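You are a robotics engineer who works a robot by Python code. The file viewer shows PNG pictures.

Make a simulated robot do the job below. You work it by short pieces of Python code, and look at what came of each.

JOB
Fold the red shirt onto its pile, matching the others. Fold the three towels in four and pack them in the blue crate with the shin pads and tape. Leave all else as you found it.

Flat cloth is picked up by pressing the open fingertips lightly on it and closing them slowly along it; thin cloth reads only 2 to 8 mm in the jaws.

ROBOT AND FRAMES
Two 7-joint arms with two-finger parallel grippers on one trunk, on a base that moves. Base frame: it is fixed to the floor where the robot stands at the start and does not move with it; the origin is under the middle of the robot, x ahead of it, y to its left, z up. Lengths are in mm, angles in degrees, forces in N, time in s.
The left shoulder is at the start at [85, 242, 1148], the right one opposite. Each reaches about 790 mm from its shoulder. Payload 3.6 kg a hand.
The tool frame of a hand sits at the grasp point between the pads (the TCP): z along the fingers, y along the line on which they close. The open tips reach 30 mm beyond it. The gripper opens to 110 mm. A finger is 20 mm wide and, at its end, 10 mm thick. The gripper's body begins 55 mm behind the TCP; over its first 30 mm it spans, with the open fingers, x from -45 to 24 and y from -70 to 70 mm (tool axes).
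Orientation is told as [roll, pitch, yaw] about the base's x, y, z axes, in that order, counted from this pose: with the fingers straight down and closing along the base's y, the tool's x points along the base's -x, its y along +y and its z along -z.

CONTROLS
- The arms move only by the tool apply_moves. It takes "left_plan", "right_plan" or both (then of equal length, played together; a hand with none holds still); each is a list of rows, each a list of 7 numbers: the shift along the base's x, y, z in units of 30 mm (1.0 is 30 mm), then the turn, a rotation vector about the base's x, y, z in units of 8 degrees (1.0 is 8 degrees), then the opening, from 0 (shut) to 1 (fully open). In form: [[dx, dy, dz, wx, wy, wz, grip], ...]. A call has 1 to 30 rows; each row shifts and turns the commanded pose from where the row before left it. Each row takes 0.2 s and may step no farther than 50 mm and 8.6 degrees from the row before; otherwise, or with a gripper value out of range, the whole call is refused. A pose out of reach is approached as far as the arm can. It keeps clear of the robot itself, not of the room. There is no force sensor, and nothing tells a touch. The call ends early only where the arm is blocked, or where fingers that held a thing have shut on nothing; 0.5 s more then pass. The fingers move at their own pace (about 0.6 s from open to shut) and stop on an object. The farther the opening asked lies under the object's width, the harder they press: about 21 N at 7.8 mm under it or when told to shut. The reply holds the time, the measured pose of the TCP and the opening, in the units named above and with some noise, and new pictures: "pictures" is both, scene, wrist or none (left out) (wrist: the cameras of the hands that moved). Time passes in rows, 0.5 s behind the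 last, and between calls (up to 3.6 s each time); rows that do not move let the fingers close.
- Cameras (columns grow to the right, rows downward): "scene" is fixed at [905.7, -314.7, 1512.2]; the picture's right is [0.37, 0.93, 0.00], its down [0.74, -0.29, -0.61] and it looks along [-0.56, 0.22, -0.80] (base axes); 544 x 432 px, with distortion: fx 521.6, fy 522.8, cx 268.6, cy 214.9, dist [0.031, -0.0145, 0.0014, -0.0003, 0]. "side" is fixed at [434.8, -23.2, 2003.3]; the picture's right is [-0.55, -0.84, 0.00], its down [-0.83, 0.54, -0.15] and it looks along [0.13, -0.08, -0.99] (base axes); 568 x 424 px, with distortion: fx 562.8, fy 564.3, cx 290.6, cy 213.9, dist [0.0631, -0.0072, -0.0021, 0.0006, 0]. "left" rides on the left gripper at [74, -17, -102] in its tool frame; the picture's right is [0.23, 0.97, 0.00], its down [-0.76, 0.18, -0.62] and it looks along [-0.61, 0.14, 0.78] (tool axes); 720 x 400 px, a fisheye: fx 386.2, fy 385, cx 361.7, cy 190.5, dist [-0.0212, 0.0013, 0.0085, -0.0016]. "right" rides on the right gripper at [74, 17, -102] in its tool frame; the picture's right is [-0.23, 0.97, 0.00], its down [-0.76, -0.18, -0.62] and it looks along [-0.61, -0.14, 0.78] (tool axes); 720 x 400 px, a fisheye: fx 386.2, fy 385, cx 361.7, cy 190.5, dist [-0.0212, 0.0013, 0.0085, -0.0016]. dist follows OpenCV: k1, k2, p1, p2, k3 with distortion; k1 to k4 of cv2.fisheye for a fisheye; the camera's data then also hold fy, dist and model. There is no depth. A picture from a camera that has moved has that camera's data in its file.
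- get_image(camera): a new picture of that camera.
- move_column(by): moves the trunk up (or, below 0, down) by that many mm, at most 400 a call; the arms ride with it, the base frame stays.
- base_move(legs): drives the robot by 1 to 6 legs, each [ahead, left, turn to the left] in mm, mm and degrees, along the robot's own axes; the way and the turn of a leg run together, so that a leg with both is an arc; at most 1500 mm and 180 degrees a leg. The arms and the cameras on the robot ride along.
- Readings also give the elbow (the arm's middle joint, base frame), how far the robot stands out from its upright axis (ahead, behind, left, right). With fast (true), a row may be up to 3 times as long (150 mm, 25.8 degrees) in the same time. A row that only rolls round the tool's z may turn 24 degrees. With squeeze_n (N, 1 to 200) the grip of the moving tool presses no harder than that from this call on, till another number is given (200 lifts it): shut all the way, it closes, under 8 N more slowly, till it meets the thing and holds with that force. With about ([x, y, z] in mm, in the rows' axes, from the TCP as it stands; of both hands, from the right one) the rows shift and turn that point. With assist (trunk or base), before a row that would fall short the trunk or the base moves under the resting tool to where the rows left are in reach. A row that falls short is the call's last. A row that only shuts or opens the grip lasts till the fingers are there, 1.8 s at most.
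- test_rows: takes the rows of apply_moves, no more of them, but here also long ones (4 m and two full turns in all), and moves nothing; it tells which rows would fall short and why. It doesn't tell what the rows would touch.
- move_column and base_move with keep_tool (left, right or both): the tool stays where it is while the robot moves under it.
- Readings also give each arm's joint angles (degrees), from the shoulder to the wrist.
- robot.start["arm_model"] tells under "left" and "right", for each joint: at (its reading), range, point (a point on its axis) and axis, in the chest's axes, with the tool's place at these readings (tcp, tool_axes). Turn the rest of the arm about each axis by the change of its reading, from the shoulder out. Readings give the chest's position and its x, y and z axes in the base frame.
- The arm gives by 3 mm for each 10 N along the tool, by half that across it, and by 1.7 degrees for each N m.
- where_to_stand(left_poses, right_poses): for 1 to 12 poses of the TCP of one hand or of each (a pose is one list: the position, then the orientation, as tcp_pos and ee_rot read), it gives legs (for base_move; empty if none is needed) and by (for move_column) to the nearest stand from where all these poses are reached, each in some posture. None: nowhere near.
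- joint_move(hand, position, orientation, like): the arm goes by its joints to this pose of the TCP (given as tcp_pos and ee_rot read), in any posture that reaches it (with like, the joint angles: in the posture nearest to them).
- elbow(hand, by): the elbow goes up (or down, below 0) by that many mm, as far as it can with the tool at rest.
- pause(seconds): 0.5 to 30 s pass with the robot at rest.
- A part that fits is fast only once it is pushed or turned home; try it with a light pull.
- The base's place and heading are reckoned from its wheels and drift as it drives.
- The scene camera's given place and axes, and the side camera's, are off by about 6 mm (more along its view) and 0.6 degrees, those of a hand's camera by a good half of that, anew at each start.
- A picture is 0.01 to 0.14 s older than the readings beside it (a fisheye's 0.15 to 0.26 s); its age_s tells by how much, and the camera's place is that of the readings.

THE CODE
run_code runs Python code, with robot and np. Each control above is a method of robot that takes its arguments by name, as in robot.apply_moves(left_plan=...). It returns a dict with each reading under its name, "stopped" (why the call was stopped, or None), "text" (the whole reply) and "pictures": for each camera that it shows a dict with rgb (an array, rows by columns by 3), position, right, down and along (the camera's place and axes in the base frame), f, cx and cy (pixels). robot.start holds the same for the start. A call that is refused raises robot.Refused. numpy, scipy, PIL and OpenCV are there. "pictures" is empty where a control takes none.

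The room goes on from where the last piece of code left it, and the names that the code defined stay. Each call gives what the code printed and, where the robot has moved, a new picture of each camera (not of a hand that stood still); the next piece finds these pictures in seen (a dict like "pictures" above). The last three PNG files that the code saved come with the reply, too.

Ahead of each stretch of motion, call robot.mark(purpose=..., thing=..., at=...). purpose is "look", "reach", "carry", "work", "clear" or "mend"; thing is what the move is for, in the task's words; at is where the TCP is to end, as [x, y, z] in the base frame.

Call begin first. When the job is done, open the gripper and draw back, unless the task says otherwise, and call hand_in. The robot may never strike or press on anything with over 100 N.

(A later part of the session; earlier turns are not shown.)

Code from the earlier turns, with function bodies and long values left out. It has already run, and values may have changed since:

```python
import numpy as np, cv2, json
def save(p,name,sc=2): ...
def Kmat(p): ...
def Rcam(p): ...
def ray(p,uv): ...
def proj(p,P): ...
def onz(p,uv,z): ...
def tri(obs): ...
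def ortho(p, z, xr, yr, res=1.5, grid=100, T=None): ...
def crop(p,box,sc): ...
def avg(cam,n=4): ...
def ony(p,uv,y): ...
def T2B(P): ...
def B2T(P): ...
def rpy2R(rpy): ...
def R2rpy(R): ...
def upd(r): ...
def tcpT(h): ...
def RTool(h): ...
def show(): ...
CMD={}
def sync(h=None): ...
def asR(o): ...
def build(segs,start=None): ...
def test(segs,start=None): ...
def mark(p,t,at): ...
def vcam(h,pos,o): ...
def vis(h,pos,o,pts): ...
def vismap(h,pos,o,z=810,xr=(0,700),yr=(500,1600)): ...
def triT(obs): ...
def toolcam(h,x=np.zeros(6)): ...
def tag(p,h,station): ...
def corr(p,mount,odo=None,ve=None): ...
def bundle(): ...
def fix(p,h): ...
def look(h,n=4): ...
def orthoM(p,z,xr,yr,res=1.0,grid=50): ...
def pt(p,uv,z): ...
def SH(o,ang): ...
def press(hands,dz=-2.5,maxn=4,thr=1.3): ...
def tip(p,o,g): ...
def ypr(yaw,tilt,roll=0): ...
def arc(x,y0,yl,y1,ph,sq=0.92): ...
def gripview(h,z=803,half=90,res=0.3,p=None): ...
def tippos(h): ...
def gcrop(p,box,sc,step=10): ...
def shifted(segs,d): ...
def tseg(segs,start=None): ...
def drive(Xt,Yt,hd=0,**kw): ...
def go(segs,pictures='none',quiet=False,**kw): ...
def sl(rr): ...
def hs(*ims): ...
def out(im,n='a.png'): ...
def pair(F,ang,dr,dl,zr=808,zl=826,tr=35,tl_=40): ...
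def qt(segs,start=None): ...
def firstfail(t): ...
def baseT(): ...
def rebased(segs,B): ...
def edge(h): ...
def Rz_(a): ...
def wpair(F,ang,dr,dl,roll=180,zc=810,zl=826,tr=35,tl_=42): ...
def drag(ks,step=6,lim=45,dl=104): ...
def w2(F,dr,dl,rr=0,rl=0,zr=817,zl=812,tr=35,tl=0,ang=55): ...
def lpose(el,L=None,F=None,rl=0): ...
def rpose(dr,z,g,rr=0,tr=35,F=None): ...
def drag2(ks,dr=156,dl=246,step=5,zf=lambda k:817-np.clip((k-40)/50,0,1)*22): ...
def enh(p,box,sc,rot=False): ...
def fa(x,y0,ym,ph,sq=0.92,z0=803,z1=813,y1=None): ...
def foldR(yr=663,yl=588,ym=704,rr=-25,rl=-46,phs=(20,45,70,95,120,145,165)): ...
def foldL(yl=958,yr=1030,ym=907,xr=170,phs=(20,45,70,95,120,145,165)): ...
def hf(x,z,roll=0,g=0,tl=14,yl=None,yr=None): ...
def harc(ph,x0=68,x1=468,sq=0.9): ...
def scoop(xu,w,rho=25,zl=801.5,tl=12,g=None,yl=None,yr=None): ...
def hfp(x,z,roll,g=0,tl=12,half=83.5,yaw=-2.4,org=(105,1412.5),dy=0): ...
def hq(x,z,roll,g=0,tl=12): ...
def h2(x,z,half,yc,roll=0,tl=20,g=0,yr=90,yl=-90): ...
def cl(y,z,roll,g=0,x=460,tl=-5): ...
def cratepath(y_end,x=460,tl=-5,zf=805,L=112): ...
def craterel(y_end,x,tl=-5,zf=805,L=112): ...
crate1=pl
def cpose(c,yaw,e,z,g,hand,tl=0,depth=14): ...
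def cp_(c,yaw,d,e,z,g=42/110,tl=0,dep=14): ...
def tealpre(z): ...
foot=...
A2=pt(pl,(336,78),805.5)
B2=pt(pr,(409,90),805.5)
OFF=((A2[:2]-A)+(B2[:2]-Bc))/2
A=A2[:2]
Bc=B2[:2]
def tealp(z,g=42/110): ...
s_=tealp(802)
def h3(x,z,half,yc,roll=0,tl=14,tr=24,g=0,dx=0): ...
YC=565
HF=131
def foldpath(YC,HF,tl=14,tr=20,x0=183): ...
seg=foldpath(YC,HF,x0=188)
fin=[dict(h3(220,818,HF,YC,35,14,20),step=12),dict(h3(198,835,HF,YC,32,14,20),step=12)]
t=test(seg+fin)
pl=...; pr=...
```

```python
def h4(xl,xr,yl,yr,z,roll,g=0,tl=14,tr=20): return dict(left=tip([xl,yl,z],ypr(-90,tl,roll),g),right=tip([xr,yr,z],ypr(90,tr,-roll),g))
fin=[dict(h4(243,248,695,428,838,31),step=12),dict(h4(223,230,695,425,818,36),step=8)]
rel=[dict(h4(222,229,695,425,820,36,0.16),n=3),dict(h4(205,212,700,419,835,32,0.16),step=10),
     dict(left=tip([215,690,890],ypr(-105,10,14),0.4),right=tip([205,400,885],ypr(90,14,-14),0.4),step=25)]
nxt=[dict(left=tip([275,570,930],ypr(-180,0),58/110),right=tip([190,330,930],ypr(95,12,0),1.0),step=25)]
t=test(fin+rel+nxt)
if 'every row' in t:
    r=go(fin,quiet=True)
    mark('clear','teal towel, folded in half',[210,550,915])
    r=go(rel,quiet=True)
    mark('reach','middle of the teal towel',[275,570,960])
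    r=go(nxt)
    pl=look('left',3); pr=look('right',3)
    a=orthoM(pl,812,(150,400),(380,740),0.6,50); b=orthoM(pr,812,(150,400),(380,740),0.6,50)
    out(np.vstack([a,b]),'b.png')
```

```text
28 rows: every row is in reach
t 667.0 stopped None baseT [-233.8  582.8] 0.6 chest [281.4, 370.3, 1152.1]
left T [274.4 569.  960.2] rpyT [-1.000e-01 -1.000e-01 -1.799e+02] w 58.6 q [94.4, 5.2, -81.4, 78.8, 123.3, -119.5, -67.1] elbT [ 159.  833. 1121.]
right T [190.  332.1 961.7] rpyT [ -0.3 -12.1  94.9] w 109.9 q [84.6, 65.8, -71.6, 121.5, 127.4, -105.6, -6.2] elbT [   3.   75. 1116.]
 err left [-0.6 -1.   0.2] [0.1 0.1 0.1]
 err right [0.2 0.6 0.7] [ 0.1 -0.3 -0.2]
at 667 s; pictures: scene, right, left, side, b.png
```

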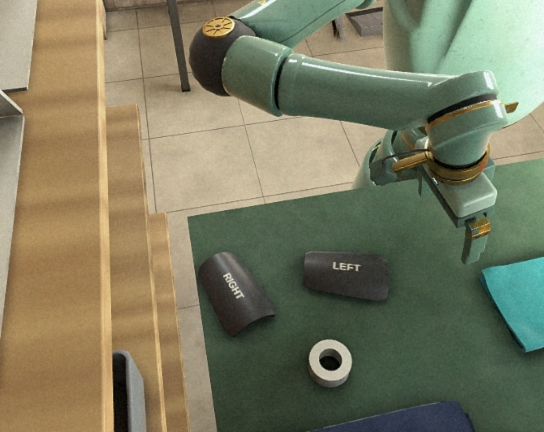

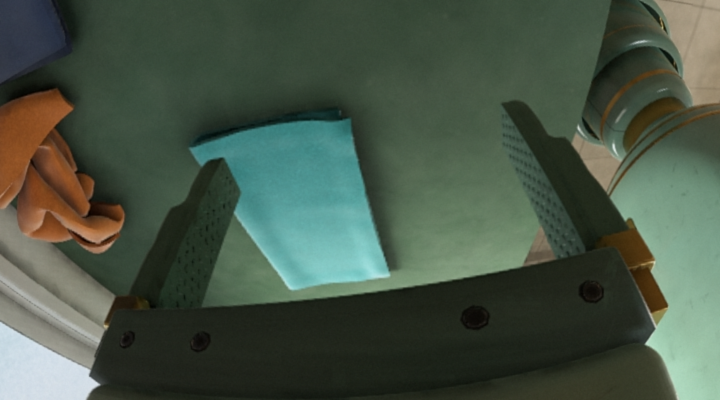

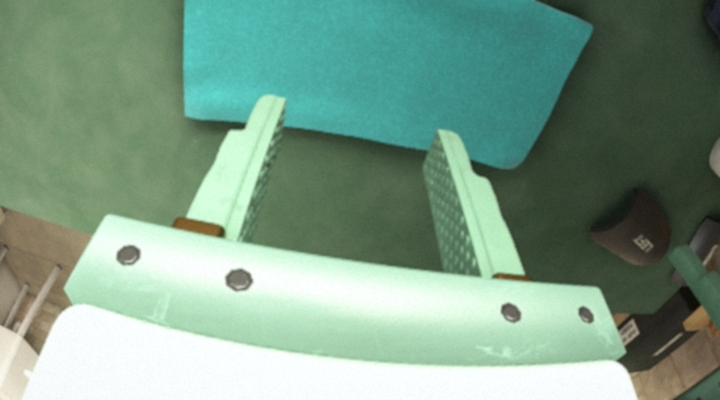

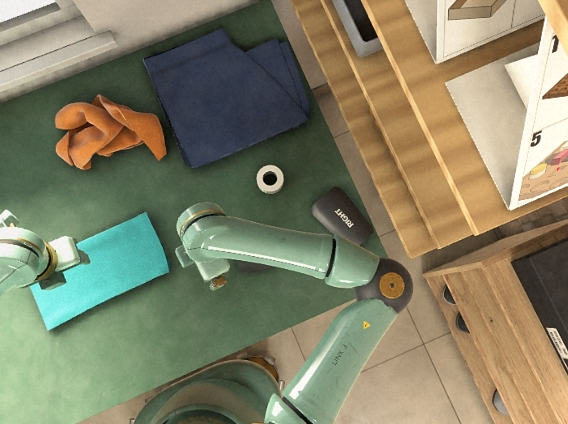

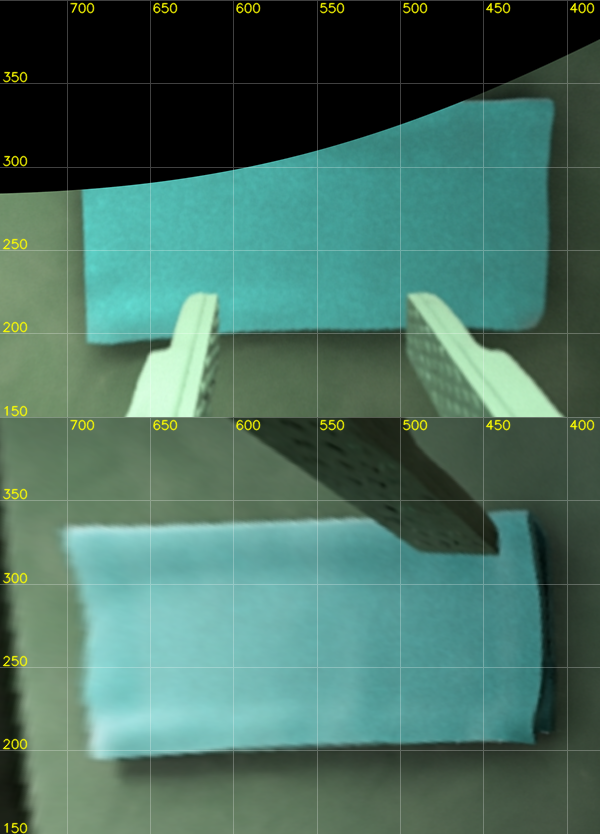

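```python
RL=ypr(-178,-5); g0=58/110; c=[266,551]
seg=[dict(left=tip([*c,830],RL,g0),step=30),dict(left=tip([*c,810],RL,g0),step=12),dict(left=tip([*c,803],RL,g0),n=2),dict(left=(None,None,0),n=8),dict(left=(None,None,0),n=1)]
r=go(seg)
mark('work','teal towel: second fold',[266,551,865])
r=go([dict(left=tip([*c,835],RL,0),step=10)])
pr=look('right',3); out(gcrop(pr,(170,60,460,300),3,20),'a.png')
ps=look('scene',6); pd=look('side',6)
out(hs(orthoM(ps,805,(80,370),(-20,320),0.5,50),orthoM(pd,805,(80,370),(-20,320),0.5,50)),'b.png')
```

```text
t 671.4 stopped None baseT [-233.8  582.8] 0.6 chest [280.7, 370.8, 1152.4]
left T [265.8 550.3 837.6] rpyT [   0.2    5.2 -178.1] w 11.8 q [79.8, 2.7, -85.1, 77.4, 97.8, -106.3, -70.8] elbT [ 140.  818. 1041.]
right T [189.4 332.2 961.5] rpyT [ -0.4 -12.1  94.9] w 109.9 q [84.5, 65.8, -71.6, 121.5, 127.3, -105.5, -6.3] elbT [   3.   75. 1116.]
 err left [-0.8 -0.7  4.4] [-0.2 -0.2 -0.1]
t 672.8 stopped None baseT [-233.8  582.8] 0.6 chest [281.5, 370.2, 1152.4]
left T [266.6 550.1 865.1] rpyT [   0.2    5.  -178.1] w 11.0 q [83.0, 3.1, -84.4, 79.4, 102.4, -109.3, -68.2] elbT [ 146.  821. 1058.]
right T [190.  332.  961.4] rpyT [ -0.3 -12.1  94.9] w 109.9 q [84.5, 65.8, -71.5, 121.5, 127.3, -105.5, -6.3] elbT [   3.   75. 1116.]
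 err left [-0.1 -0.9 -0.1] [-0.2 -0.  -0.1]
at 673 s; pictures: scene, left, side, a.png, b.png
```

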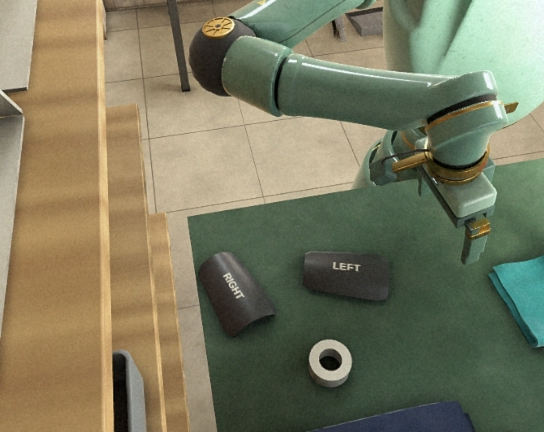

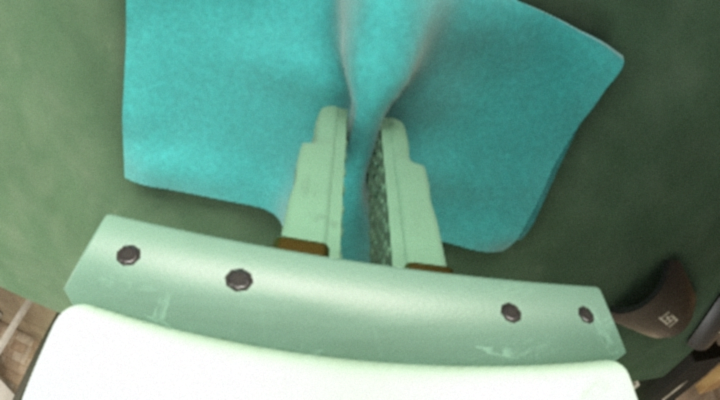

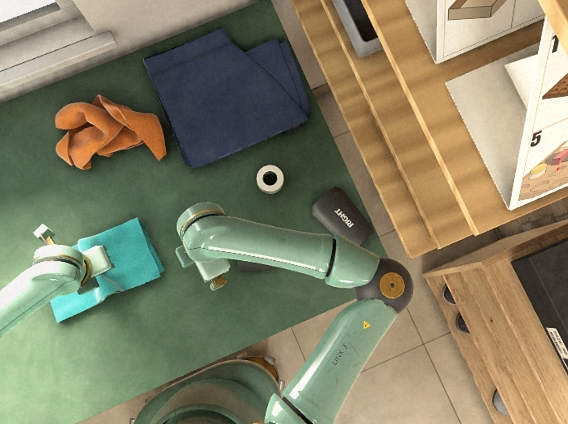

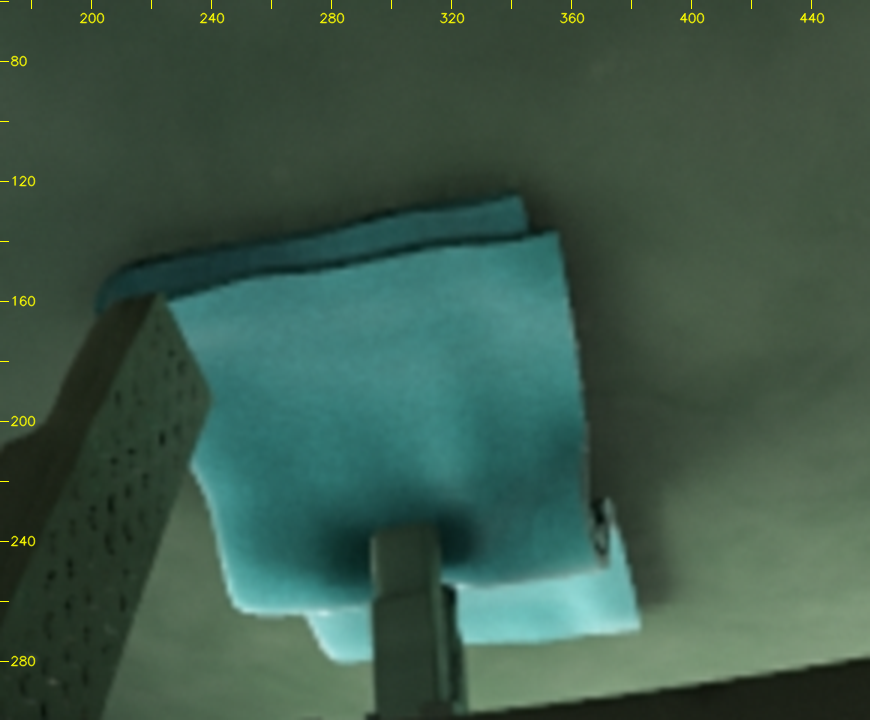

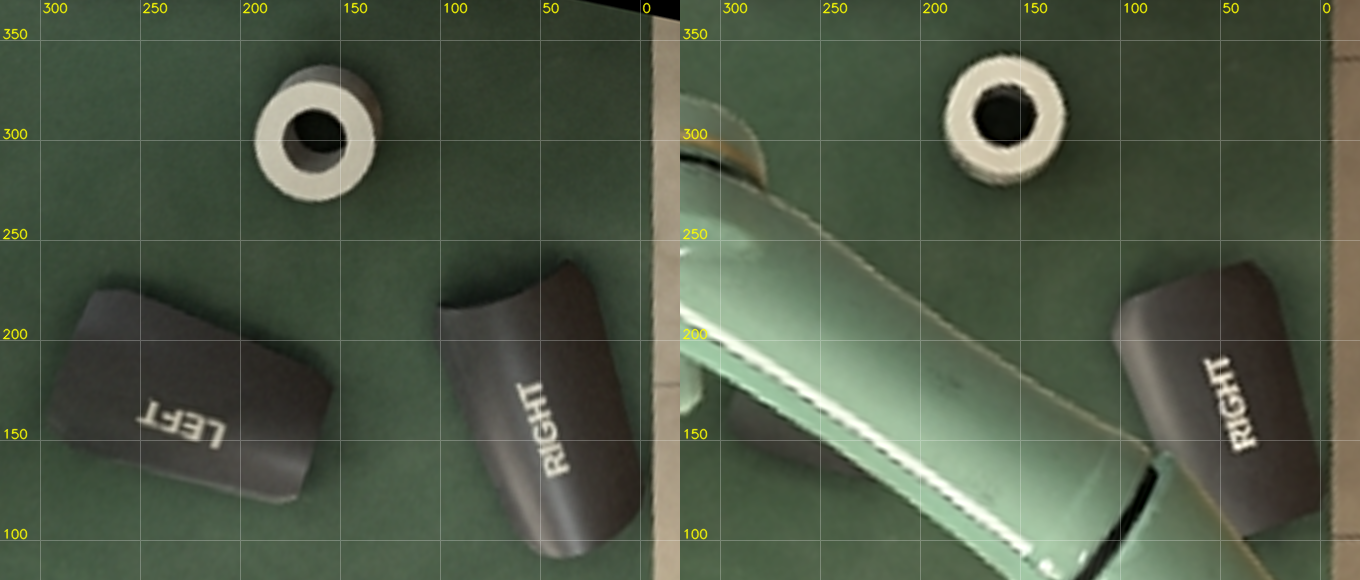

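```python
RP=ypr(71,0); cP=np.array([163,218])
seg=[dict(left=tip([270,565,935],RL,0),right=tip([175,265,905],ypr(82,5),0.9),step=22),dict(left=tip([280,600,1035],RL,0),right=tip([*cP,858],RP,0.9),step=25)]
t=test(seg+[dict(right=tip([*cP,801.5],RP,0.9))])
if 'every row' in t:
    mark('reach','LEFT shin pad (teal towel lifted meanwhile)',[163,218,888])
    r=go(seg)
    pr=look('right',3); pd=look('side',3)
    out(hs(orthoM(pr,803,(70,270),(110,330),0.35,50),gcrop(foot(pr,tip([*cP,801.5],RP,0),99),(150,0,570,260),2,20)),'b.png')
```

```text
12 rows: every row is in reach
t 675.7 stopped None baseT [-233.8  582.8] 0.6 chest [281.4, 370.4, 1153.0]
left T [ 280.8  599.2 1065.1] rpyT [ 1.000e-01  4.900e+00 -1.781e+02] w 11.0 q [106.8, 10.2, -79.3, 83.0, 134.7, -126.1, -61.1] elbT [ 156.  860. 1190.]
right T [163.4 217.5 888.7] rpyT [ 0.2 -0.2 71.4] w 97.9 q [75.1, 79.5, -76.2, 121.3, 111.2, -99.6, 1.7] elbT [ -67.   46. 1120.]
 err left [ 0.1 -0.8 -0.1] [-0.1  0.1 -0.1]
 err right [ 0.4 -0.5  0.7] [0.3 0.1 0.4]
at 676 s; pictures: scene, right, left, side, b.png
```

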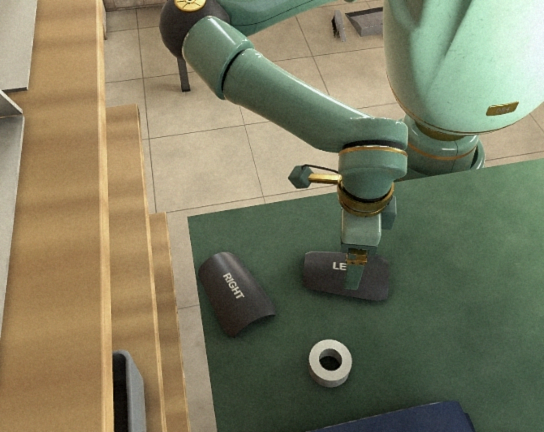

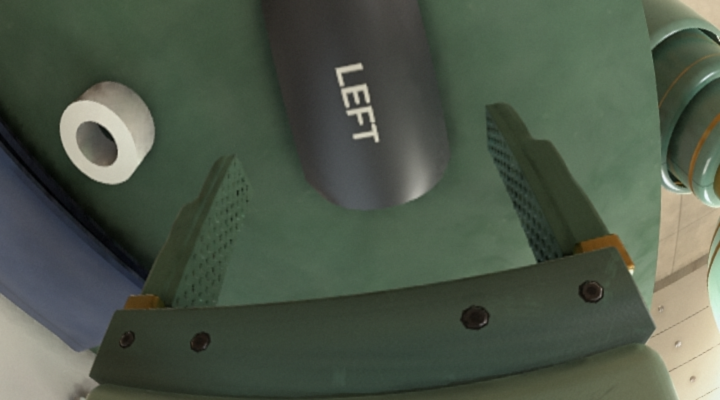

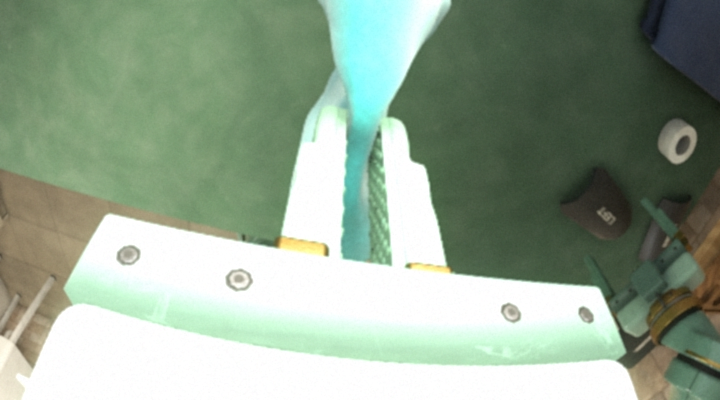

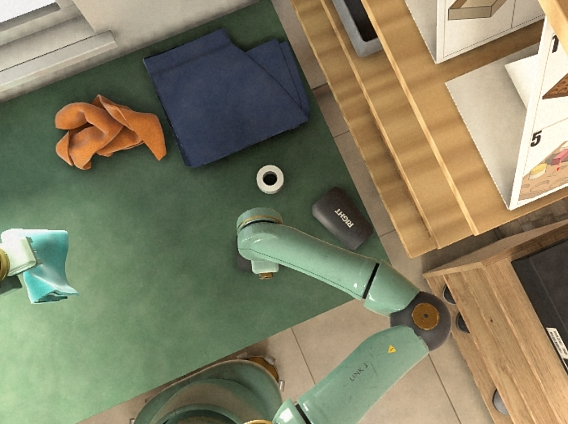

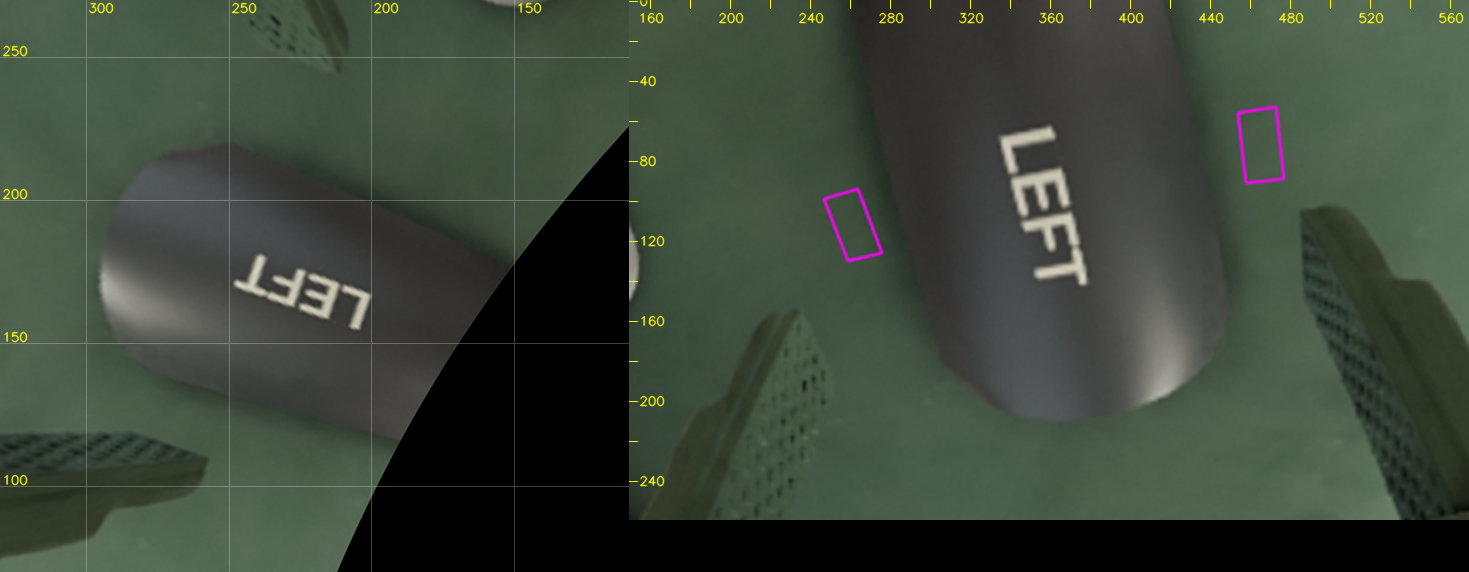

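```python
cP=np.array([163,215])
r=go([dict(right=tip([*cP,815],RP,0.88),step=22),dict(right=tip([*cP,802],RP,0.86),step=7),dict(right=(None,None,0.55),n=4),dict(right=(None,None,0.55),n=1)])
mark('carry','LEFT shin pad and teal towel to the crate',[175,240,890])
r=go([dict(right=tip([165,220,835],RP,0.55),step=12)])
pr=look('right',2)
```

```text
t 679.1 stopped None baseT [-233.8  582.8] 0.6 chest [281.4, 370.5, 1153.0]
left T [ 280.6  599.3 1065. ] rpyT [ 1.000e-01  4.900e+00 -1.781e+02] w 11.0 q [106.8, 10.2, -79.3, 83.0, 134.7, -126.1, -61.1] elbT [ 156.  860. 1190.]
right T [163.1 214.8 831.9] rpyT [-0.1 -0.2 70.9] w 78.7 q [67.9, 77.3, -78.6, 117.6, 100.5, -89.6, -2.4] elbT [ -61.   49. 1103.]
 err right [ 0.1 -0.2 -0.1] [ 0.2 -0.2 -0.1]
t 680.1 stopped None baseT [-233.8  582.8] 0.6 chest [281.4, 370.5, 1153.0]
left T [ 280.7  599.2 1065. ] rpyT [ 1.000e-01  4.900e+00 -1.781e+02] w 11.0 q [106.8, 10.2, -79.3, 83.0, 134.7, -126.1, -61.1] elbT [ 156.  860. 1190.]
right T [164.4 219.4 865.6] rpyT [ 0.  -0.2 71. ] w 78.7 q [71.6, 78.2, -76.6, 120.2, 106.5, -95.8, 0.9] elbT [ -63.   48. 1112.]
 err right [-0.6 -0.6  0.6] [ 0.2 -0.1  0. ]
at 680 s; pictures: scene, right, side
```

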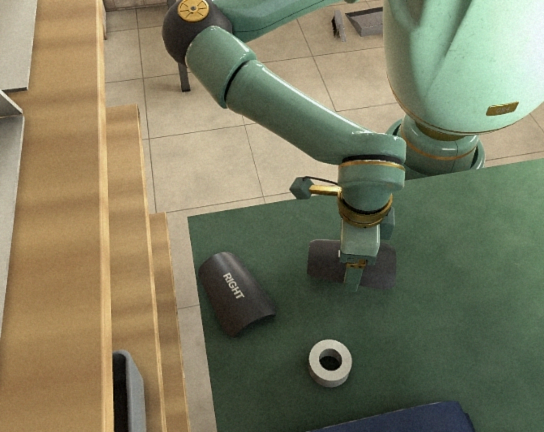

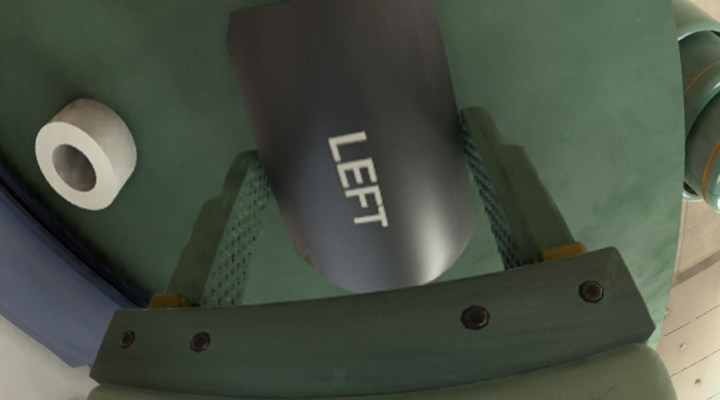

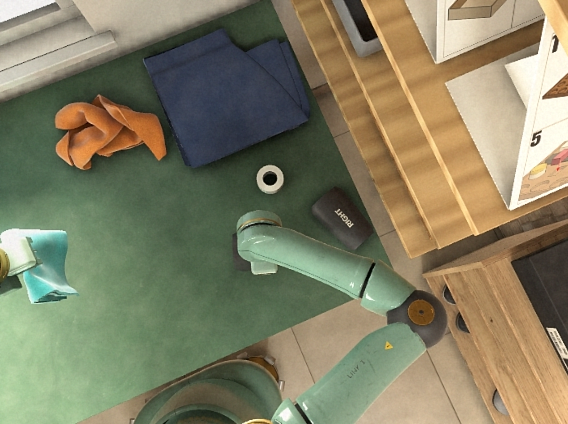

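```python
r=go([dict(right=tip([185,330,945],ypr(75,0),0.55),step=32)],quiet=True)
r=drive(-200,1105,0); CMD['left']=(tcpT('left'),RTool('left'),0.); CMD['right']=(tcpT('right'),RTool('right'),0.55)
seg=[dict(cl(1330,1030,4,x=468,tl=-5),step=32)]
t=test(seg)
if 'every row' in t:
    mark('carry','teal towel to the crate',[468,1330,1060])
    r=go(seg)
    pl=look('left',3)
    out(hs(gcrop(pl,(0,0,400,240),2.2,20),gcrop(crate1,(150,0,450,240),2.2,20)),'a.png')
    out(hs(orthoM(pl,879,(330,680),(1150,1600),0.8,50),orthoM(pl,805,(330,680),(1150,1600),0.8,50)),'b.png')
```

```text
t 685.0 stopped None baseT [-201.6 1130.1] 0.7 chest [406.7, 895.9, 1152.7]
left T [ 313.4 1140.4 1064.8] rpyT [   0.2    4.9 -177.8] w 11.0 q [106.8, 10.2, -79.3, 83.1, 134.7, -126.1, -61.0] elbT [ 187. 1400. 1190.]
right T [219.2 870.5 975.3] rpyT [-0.  -0.1 75.3] w 78.7 q [93.8, 61.4, -79.0, 124.0, 130.2, -118.1, 27.6] elbT [  63.  628. 1135.]
8 rows: every row is in reach
t 687.2 stopped None baseT [-201.5 1129.8] 0.7 chest [406.2, 895.2, 1152.8]
left T [ 468.4 1328.5 1059.6] rpyT [  -3.9    5.1 -179.7] w 10.8 q [103.0, 11.9, -67.8, 40.3, 115.2, -130.2, -108.2] elbT [ 188. 1411. 1175.]
right T [219.2 869.8 975.5] rpyT [ 0.  -0.2 75.4] w 78.7 q [93.8, 61.4, -79.0, 124.0, 130.2, -118.1, 27.5] elbT [  63.  627. 1135.]
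 err left [-0.3  0.6 -0.5] [-0.1 -0.1  0.3]
at 688 s; pictures: scene, right, left, side, a.png, b.png
```

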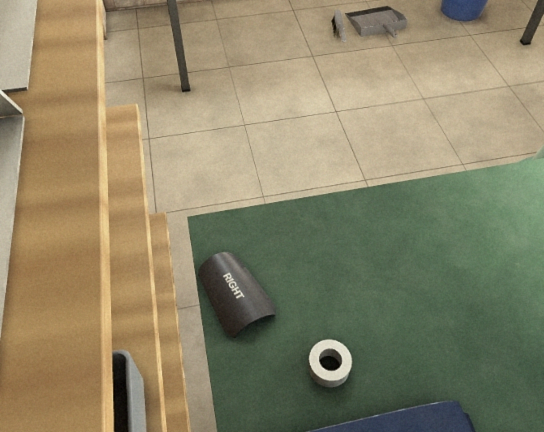

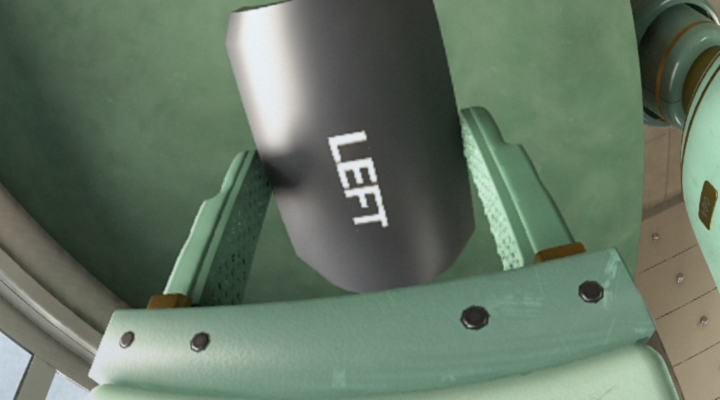

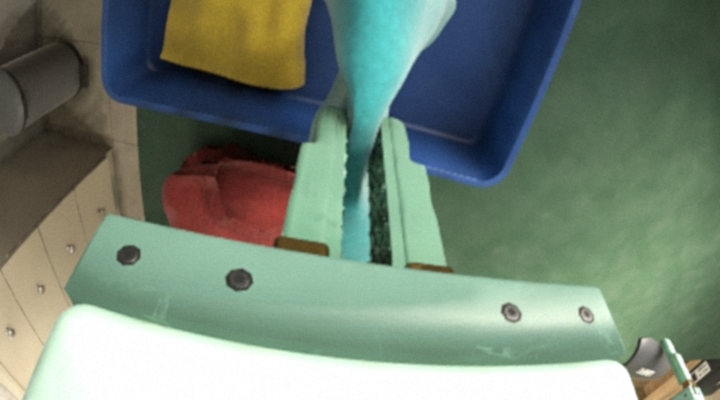

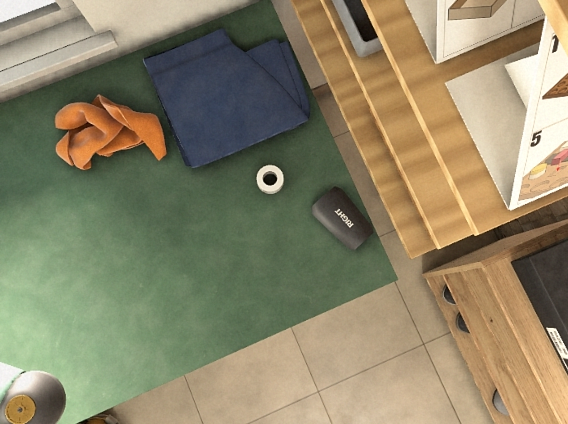

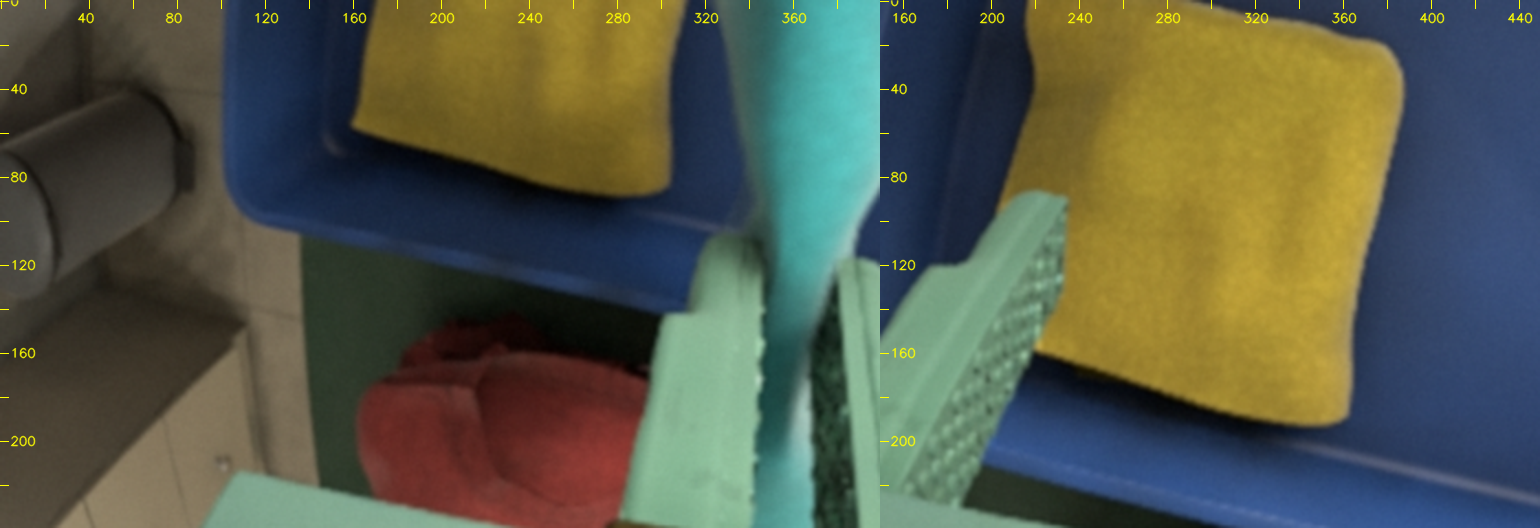

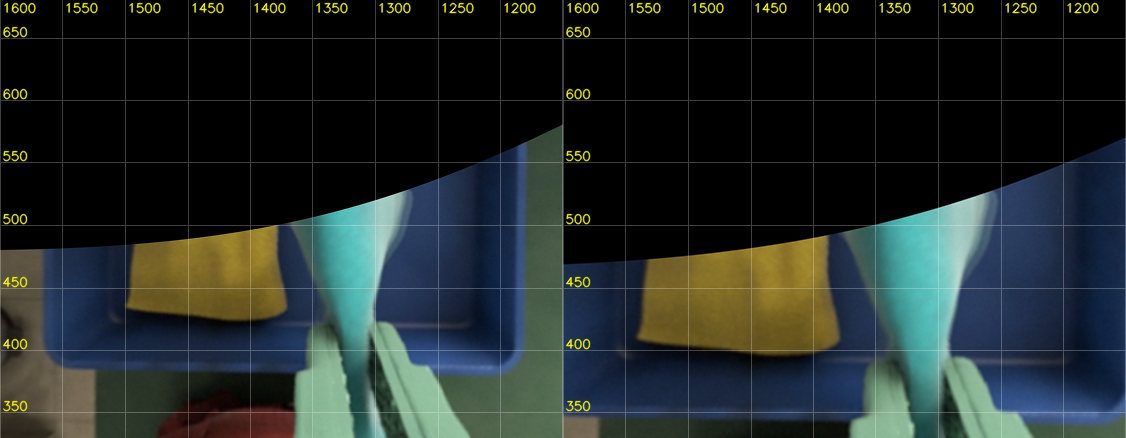

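```python
def cratepathR(y_end,x,tl=-5,zf=805,L=112,rmax=33):
    y0=y_end+12
    return [dict(cl(y0+30,1000,-4,x=x,tl=tl),step=30),dict(cl(y0,zf+L+20,-4,x=x,tl=tl),step=22),dict(cl(y0+12,zf+L-4,-9,x=x,tl=tl),step=12),dict(cl(y0+58,zf+L-52,-22,x=x,tl=tl),step=14),dict(cl(y_end+L+2,zf+25,-rmax,x=x,tl=tl),step=12)]
def craterelR(y_end,x,tl=-5,zf=805,L=112,rmax=33):
    y=y_end+L+2
    return [dict(cl(y+1,zf+30,-rmax,g=0.27,x=x,tl=tl),n=3),dict(cl(y+28,zf+52,-rmax,g=0.27,x=x,tl=tl),step=10),dict(cl(y+42,zf+95,-20,g=0.4,x=x,tl=tl),step=22)]
cpT=cratepathR(1222,468); crT=craterelR(1222,468)
t=test(cpT+crT)
for hd in (20,30,45,60,75):
    for nm,P,yaw,tl in (('far',[592,1275],90,0),('far t10',[592,1275],90,10),('near',[470,1290],90,0),('near2',[510,1290],90,0)):
        sg=[dict(right=tip([P[0]-30,P[1]-60,935],ypr(yaw,tl),0.55)),dict(right=tip([*P,900],ypr(yaw,tl),0.55)),dict(right=tip([*P,807],ypr(yaw,tl),0.55))]
        t=qt(rebased(sg,(-200,1115,hd))); print(hd,nm,'OK' if 'every row' in t else t[:130])
```

```text
32 rows: every row is in reach
20 far right hand would fall short: row 1, 2, 3 (row 1: the arm is stretched; short by 69.0 mm and 1.0 degrees; no clear posture reaches 
20 far t10 right hand would fall short: row 1, 2, 3 (row 1: the arm is stretched; short by 58.0 mm and 2.0 degrees; no clear posture reaches 
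20 near right hand would fall short: row 2, 3 (row 2: the arm is stretched; short by 36.0 mm and 0.0 degrees; the last pose is in reach wi
20 near2 right hand would fall short: row 1, 2, 3 (row 1: the arm is stretched; short by 5.0 mm and 0.0 degrees; the last pose is in reach 
30 far right hand would fall short: row 1, 2, 3 (row 1: the arm is stretched; short by 24.0 mm and 1.0 degrees; the last pose is in reach
30 far t10 right hand would fall short: row 1, 2, 3 (row 1: the arm is stretched; short by 12.0 mm and 1.0 degrees; the last pose is in reach
30 near OK
30 near2 right hand would fall short: row 2, 3 (row 2: the arm is stretched; short by 21.0 mm and 0.0 degrees; the last pose is in reach wi
45 far right hand would fall short: row 2, 3 (row 2: the arm is stretched; short by 28.0 mm and 0.0 degrees; the last pose is in reach wi
45 far t10 right hand would fall short: row 2, 3 (row 2: the arm is stretched; short by 9.0 mm and 0.0 degrees; the last pose is in reach wit
45 near OK
45 near2 OK
60 far OK
60 far t10 OK
60 near OK
60 near2 OK
75 far OK
75 far t10 OK
75 near OK
75 near2 OK
at 690 s; pictures: scene, side
```

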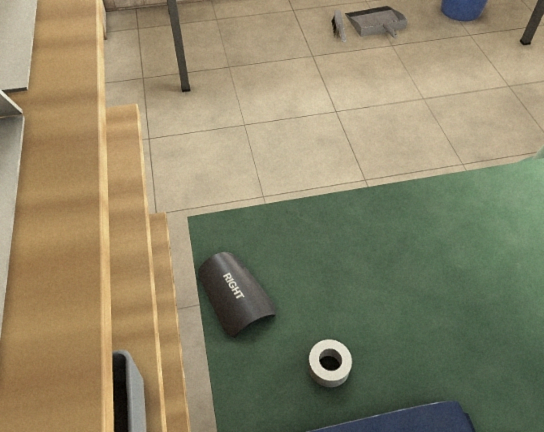

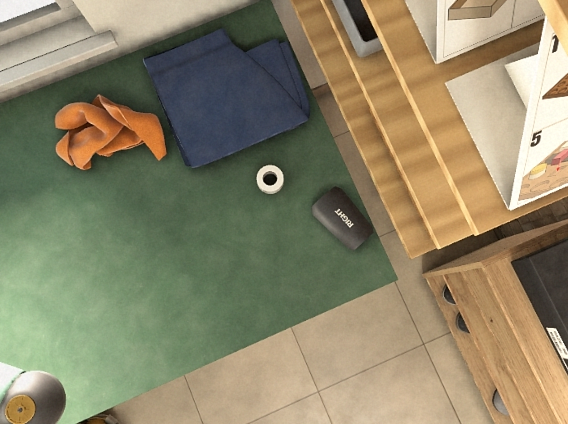

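```python
cpT=cratepathR(1220,466); crT=craterelR(1220,466)
up=[dict(left=([455,1365,1015],ypr(-180,-26,0),0.9),step=30)]
t=test(cpT+crT+up)
if 'every row' in t:
    mark('carry','teal towel into the crate',[466,1350,855])
    r=go(cpT)
    pl=look('left',2); out(pl['rgb'],'a.png')
```

```text
36 rows: every row is in reach
t 695.3 stopped None baseT [-201.5 1129.8] 0.7 chest [406.2, 895.3, 1152.8]
left T [ 466.7 1350.5  855.7] rpyT [  33.1    5.2 -179.9] w 11.0 q [77.4, 18.2, -47.3, 29.7, 112.2, -97.1, -152.1] elbT [ 164. 1450. 1050.]
right T [219.1 869.8 975.4] rpyT [-0.  -0.1 75.3] w 78.7 q [93.8, 61.4, -79.1, 124.0, 130.2, -118.1, 27.6] elbT [  63.  627. 1135.]
 err left [-0.5  0.2  0.3] [-0.1 -0.2  0.1]
at 695 s; pictures: scene, left, side, a.png
```

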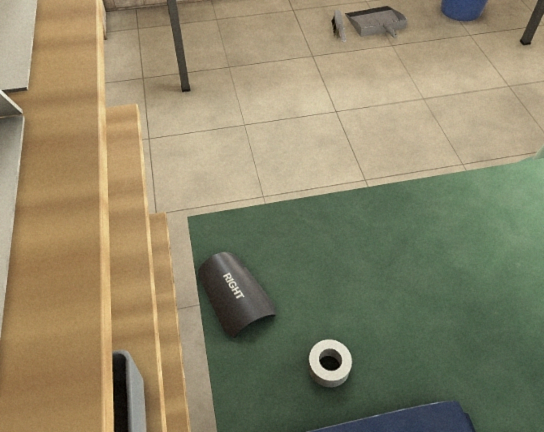

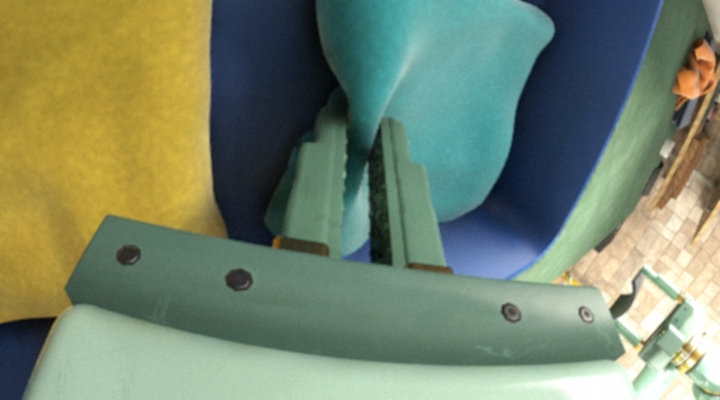

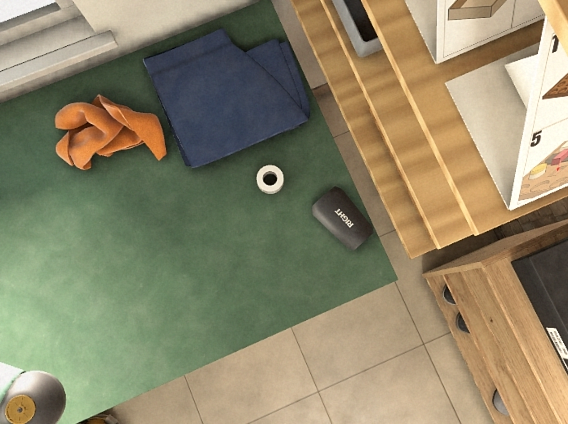

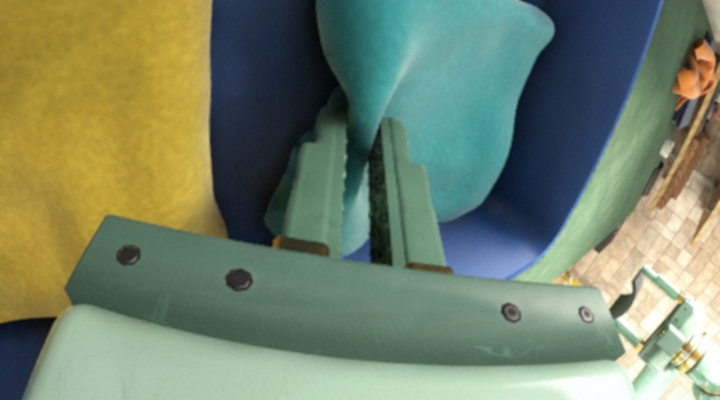

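```python
pl=look('left',6)
q=dict(pl); q['rgb']=np.clip(255*(pl['rgb']/255.)**0.65,0,255).astype(np.uint8)
out(gcrop(q,(240,0,580,280),3.2,20),'a.png')
for uv in ((266,218),(300,140),(335,92),(355,252),(440,220),(505,165),(553,28),(318,10)):
    print(uv,[pt(pl,uv,z).round().tolist() for z in (810,825)])
print(B2T(pl['position']))
```

```text
(266, 218) [[418.0, 1361.0, 810.0], [431.0, 1368.0, 825.0]]
(300, 140) [[456.0, 1347.0, 810.0], [465.0, 1356.0, 825.0]]
(335, 92) [[477.0, 1333.0, 810.0], [484.0, 1344.0, 825.0]]
(355, 252) [[373.0, 1301.0, 810.0], [392.0, 1315.0, 825.0]]
(440, 220) [[375.0, 1227.0, 810.0], [393.0, 1250.0, 825.0]]
(505, 165) [[410.0, 1166.0, 810.0], [425.0, 1196.0, 825.0]]
(553, 28) [[524.0, 1168.0, 810.0], [525.0, 1198.0, 825.0]]
(318, 10) [[512.0, 1347.0, 810.0], [514.0, 1356.0, 825.0]]
[ 532.69840826 1419.74180014  936.67203163]
at 695 s; pictures: a.png
```

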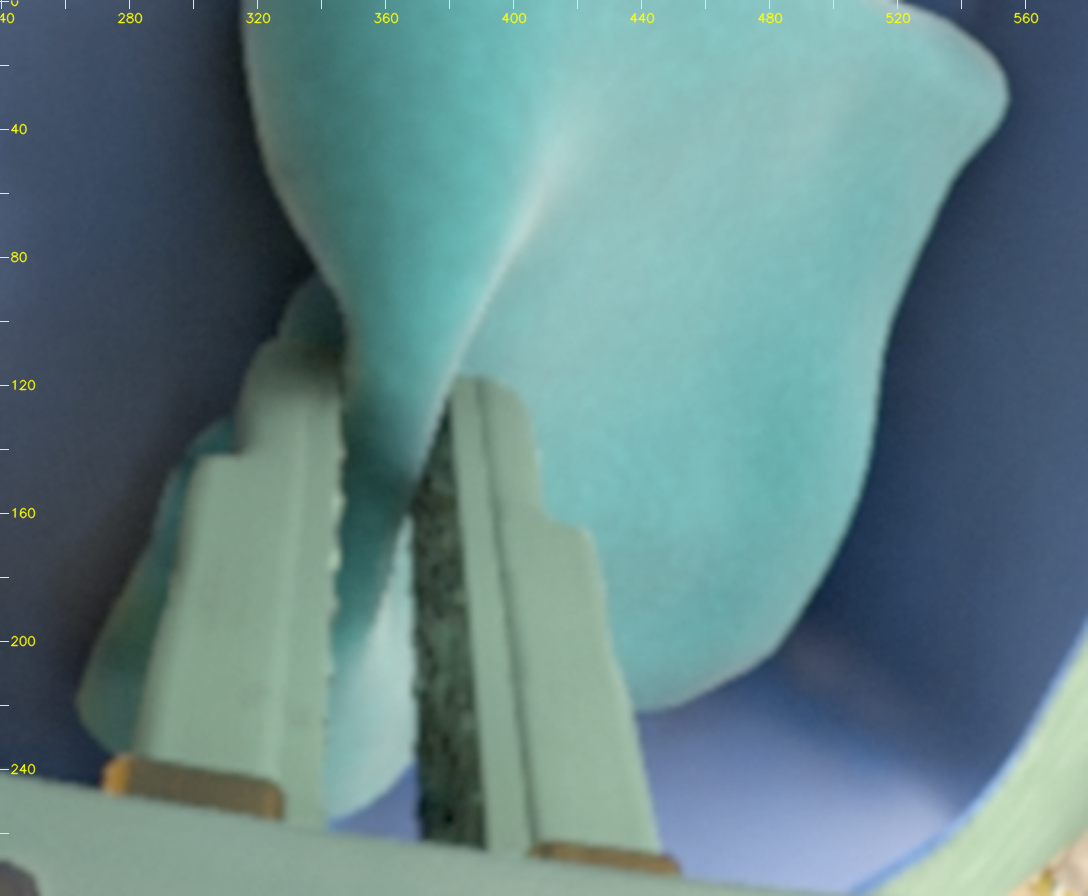

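```python
mark('mend','teal towel: lift and lay again',[466,1290,985])
seg=[dict(cl(1318,870,-20,x=466),step=16),dict(cl(1296,915,-8,x=466),step=16)]
r=go(seg); p1=look('left',3)
r=go([dict(cl(1285,955,0,x=466),step=14)]); p2=look('left',4)
def br(p,g=0.7): return dict(p,rgb=np.clip(255*(p['rgb']/255.)**g,0,255).astype(np.uint8))
out(hs(gcrop(br(p1),(200,0,520,280),2.5,20),gcrop(br(p2),(200,0,520,280),2.5,20)),'a.png')
```

```text
t 697.5 stopped None baseT [-201.5 1129.8] 0.7 chest [406.4, 895.4, 1152.8]
left T [ 466.6 1301.7  944.7] rpyT [  8.1   4.8 179.9] w 10.8 q [88.8, 15.5, -63.4, 47.1, 106.7, -110.9, -117.8] elbT [ 182. 1432. 1101.]
right T [219.3 870.1 975.4] rpyT [ 0.  -0.1 75.4] w 78.7 q [93.8, 61.4, -79.0, 124.0, 130.2, -118.1, 27.5] elbT [  63.  627. 1135.]
 err left [-0.1  1.5 -0.2] [-0.1  0.2 -0.1]
t 699.0 stopped None baseT [-201.5 1129.8] 0.7 chest [406.3, 895.3, 1152.9]
left T [ 466.3 1285.8  985.8] rpyT [  0.    4.9 179.7] w 10.8 q [94.6, 10.6, -66.6, 44.5, 108.0, -119.6, -110.1] elbT [ 189. 1404. 1130.]
right T [219.2 869.9 975.4] rpyT [ 0.  -0.1 75.4] w 78.7 q [93.8, 61.4, -79.0, 124.0, 130.2, -118.1, 27.6] elbT [  63.  627. 1135.]
 err left [-0.4  0.8  0.6] [ 0.   0.1 -0.3]
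at 700 s; pictures: scene, left, side, a.png
```

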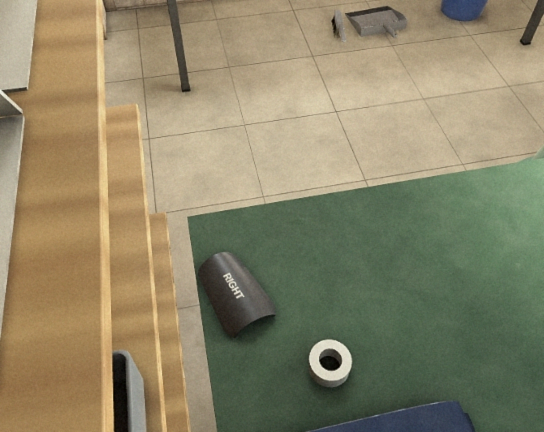

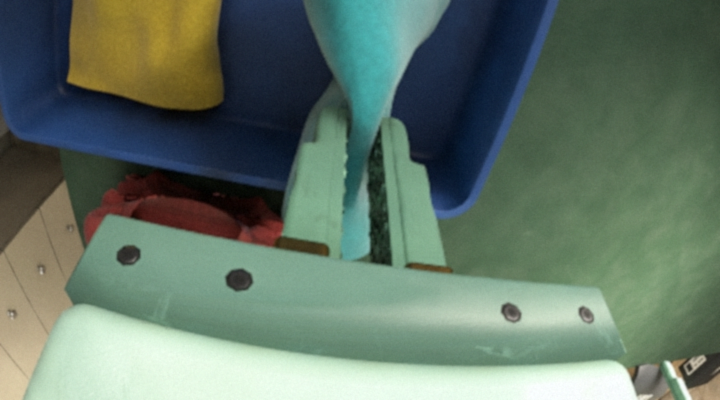

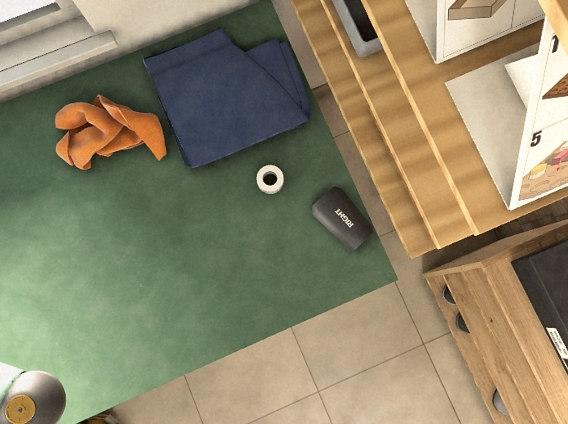

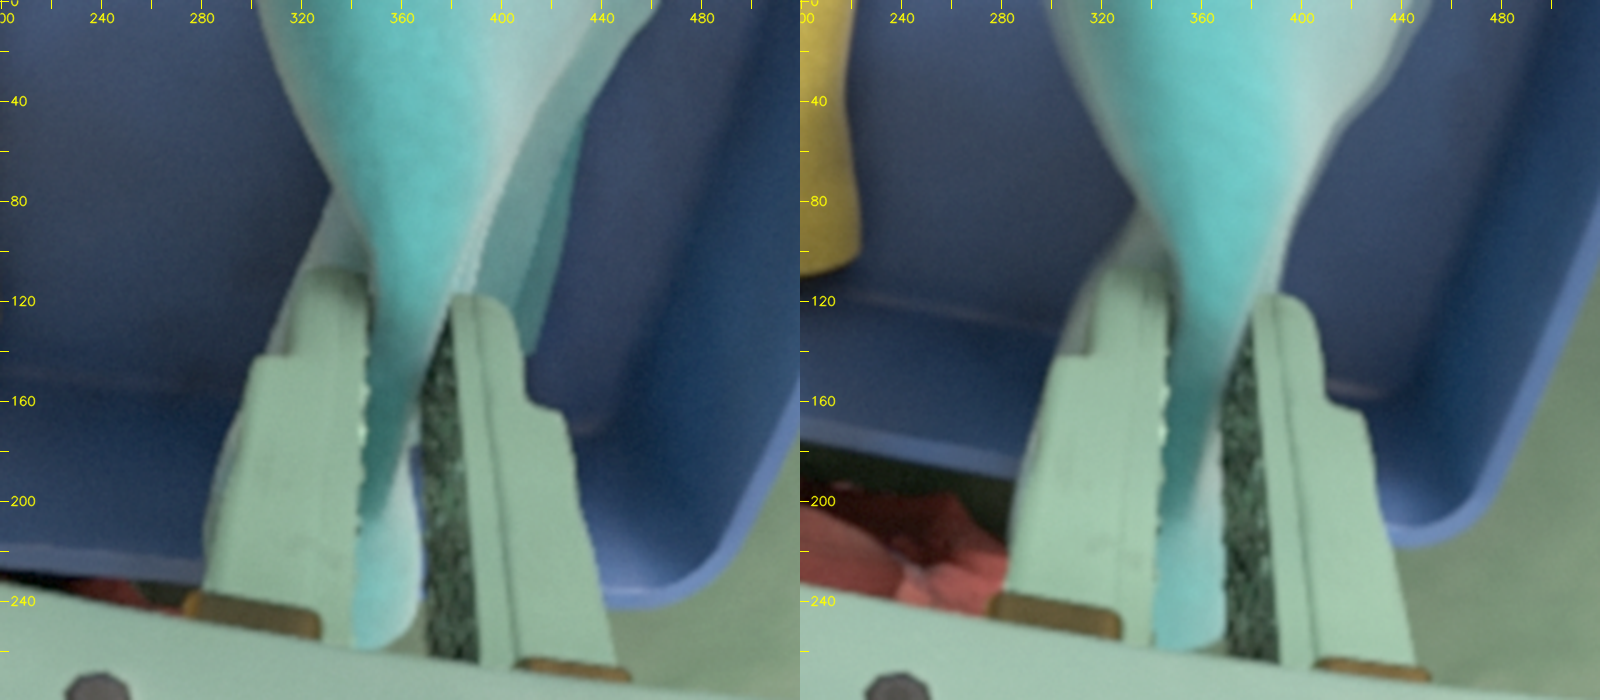

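```python
seg=[dict(cl(1240,942,-3,x=466),step=20),dict(cl(1230,928,-5,x=466),step=10),dict(cl(1252,912,-10,x=466),step=12),dict(cl(1298,866,-22,x=466),step=14),dict(cl(1340,830,-33,x=466),step=12)]
crT=craterelR(1226,466)
t=test(seg+crT+up)
if 'every row' in t:
    mark('carry','teal towel into the crate',[466,1355,855])
    r=go(seg,quiet=True); p1=look('left',2)
    mark('clear','teal towel in the crate',[455,1365,1015])
    r=go(crT,quiet=True); p2=look('left',2)
    r=go(up); pl=look('left',4); crate2=pl
    out(hs(br(p1)['rgb'],br(p2)['rgb']),'a.png')
    out(orthoM(br(pl),828,(350,680),(1150,1600),0.55,50),'b.png')
```

```text
34 rows: every row is in reach
t 710.3 stopped None baseT [-201.5 1129.8] 0.7 chest [406.6, 895.4, 1153.3]
left T [ 455.  1365.6 1015.9] rpyT [  0.2  26.2 180. ] w 99.1 q [88.1, 34.5, -63.0, 81.3, 93.2, -106.1, -107.3] elbT [ 145. 1528. 1105.]
right T [219.2 870.  975.4] rpyT [ 0.  -0.1 75.4] w 78.7 q [93.7, 61.4, -79.1, 123.9, 130.1, -118.1, 27.5] elbT [  62.  627. 1135.]
 err left [-0.   0.6  0.9] [-0.2 -0.2 -0.1]
at 710 s; pictures: scene, left, side, a.png, b.png
```

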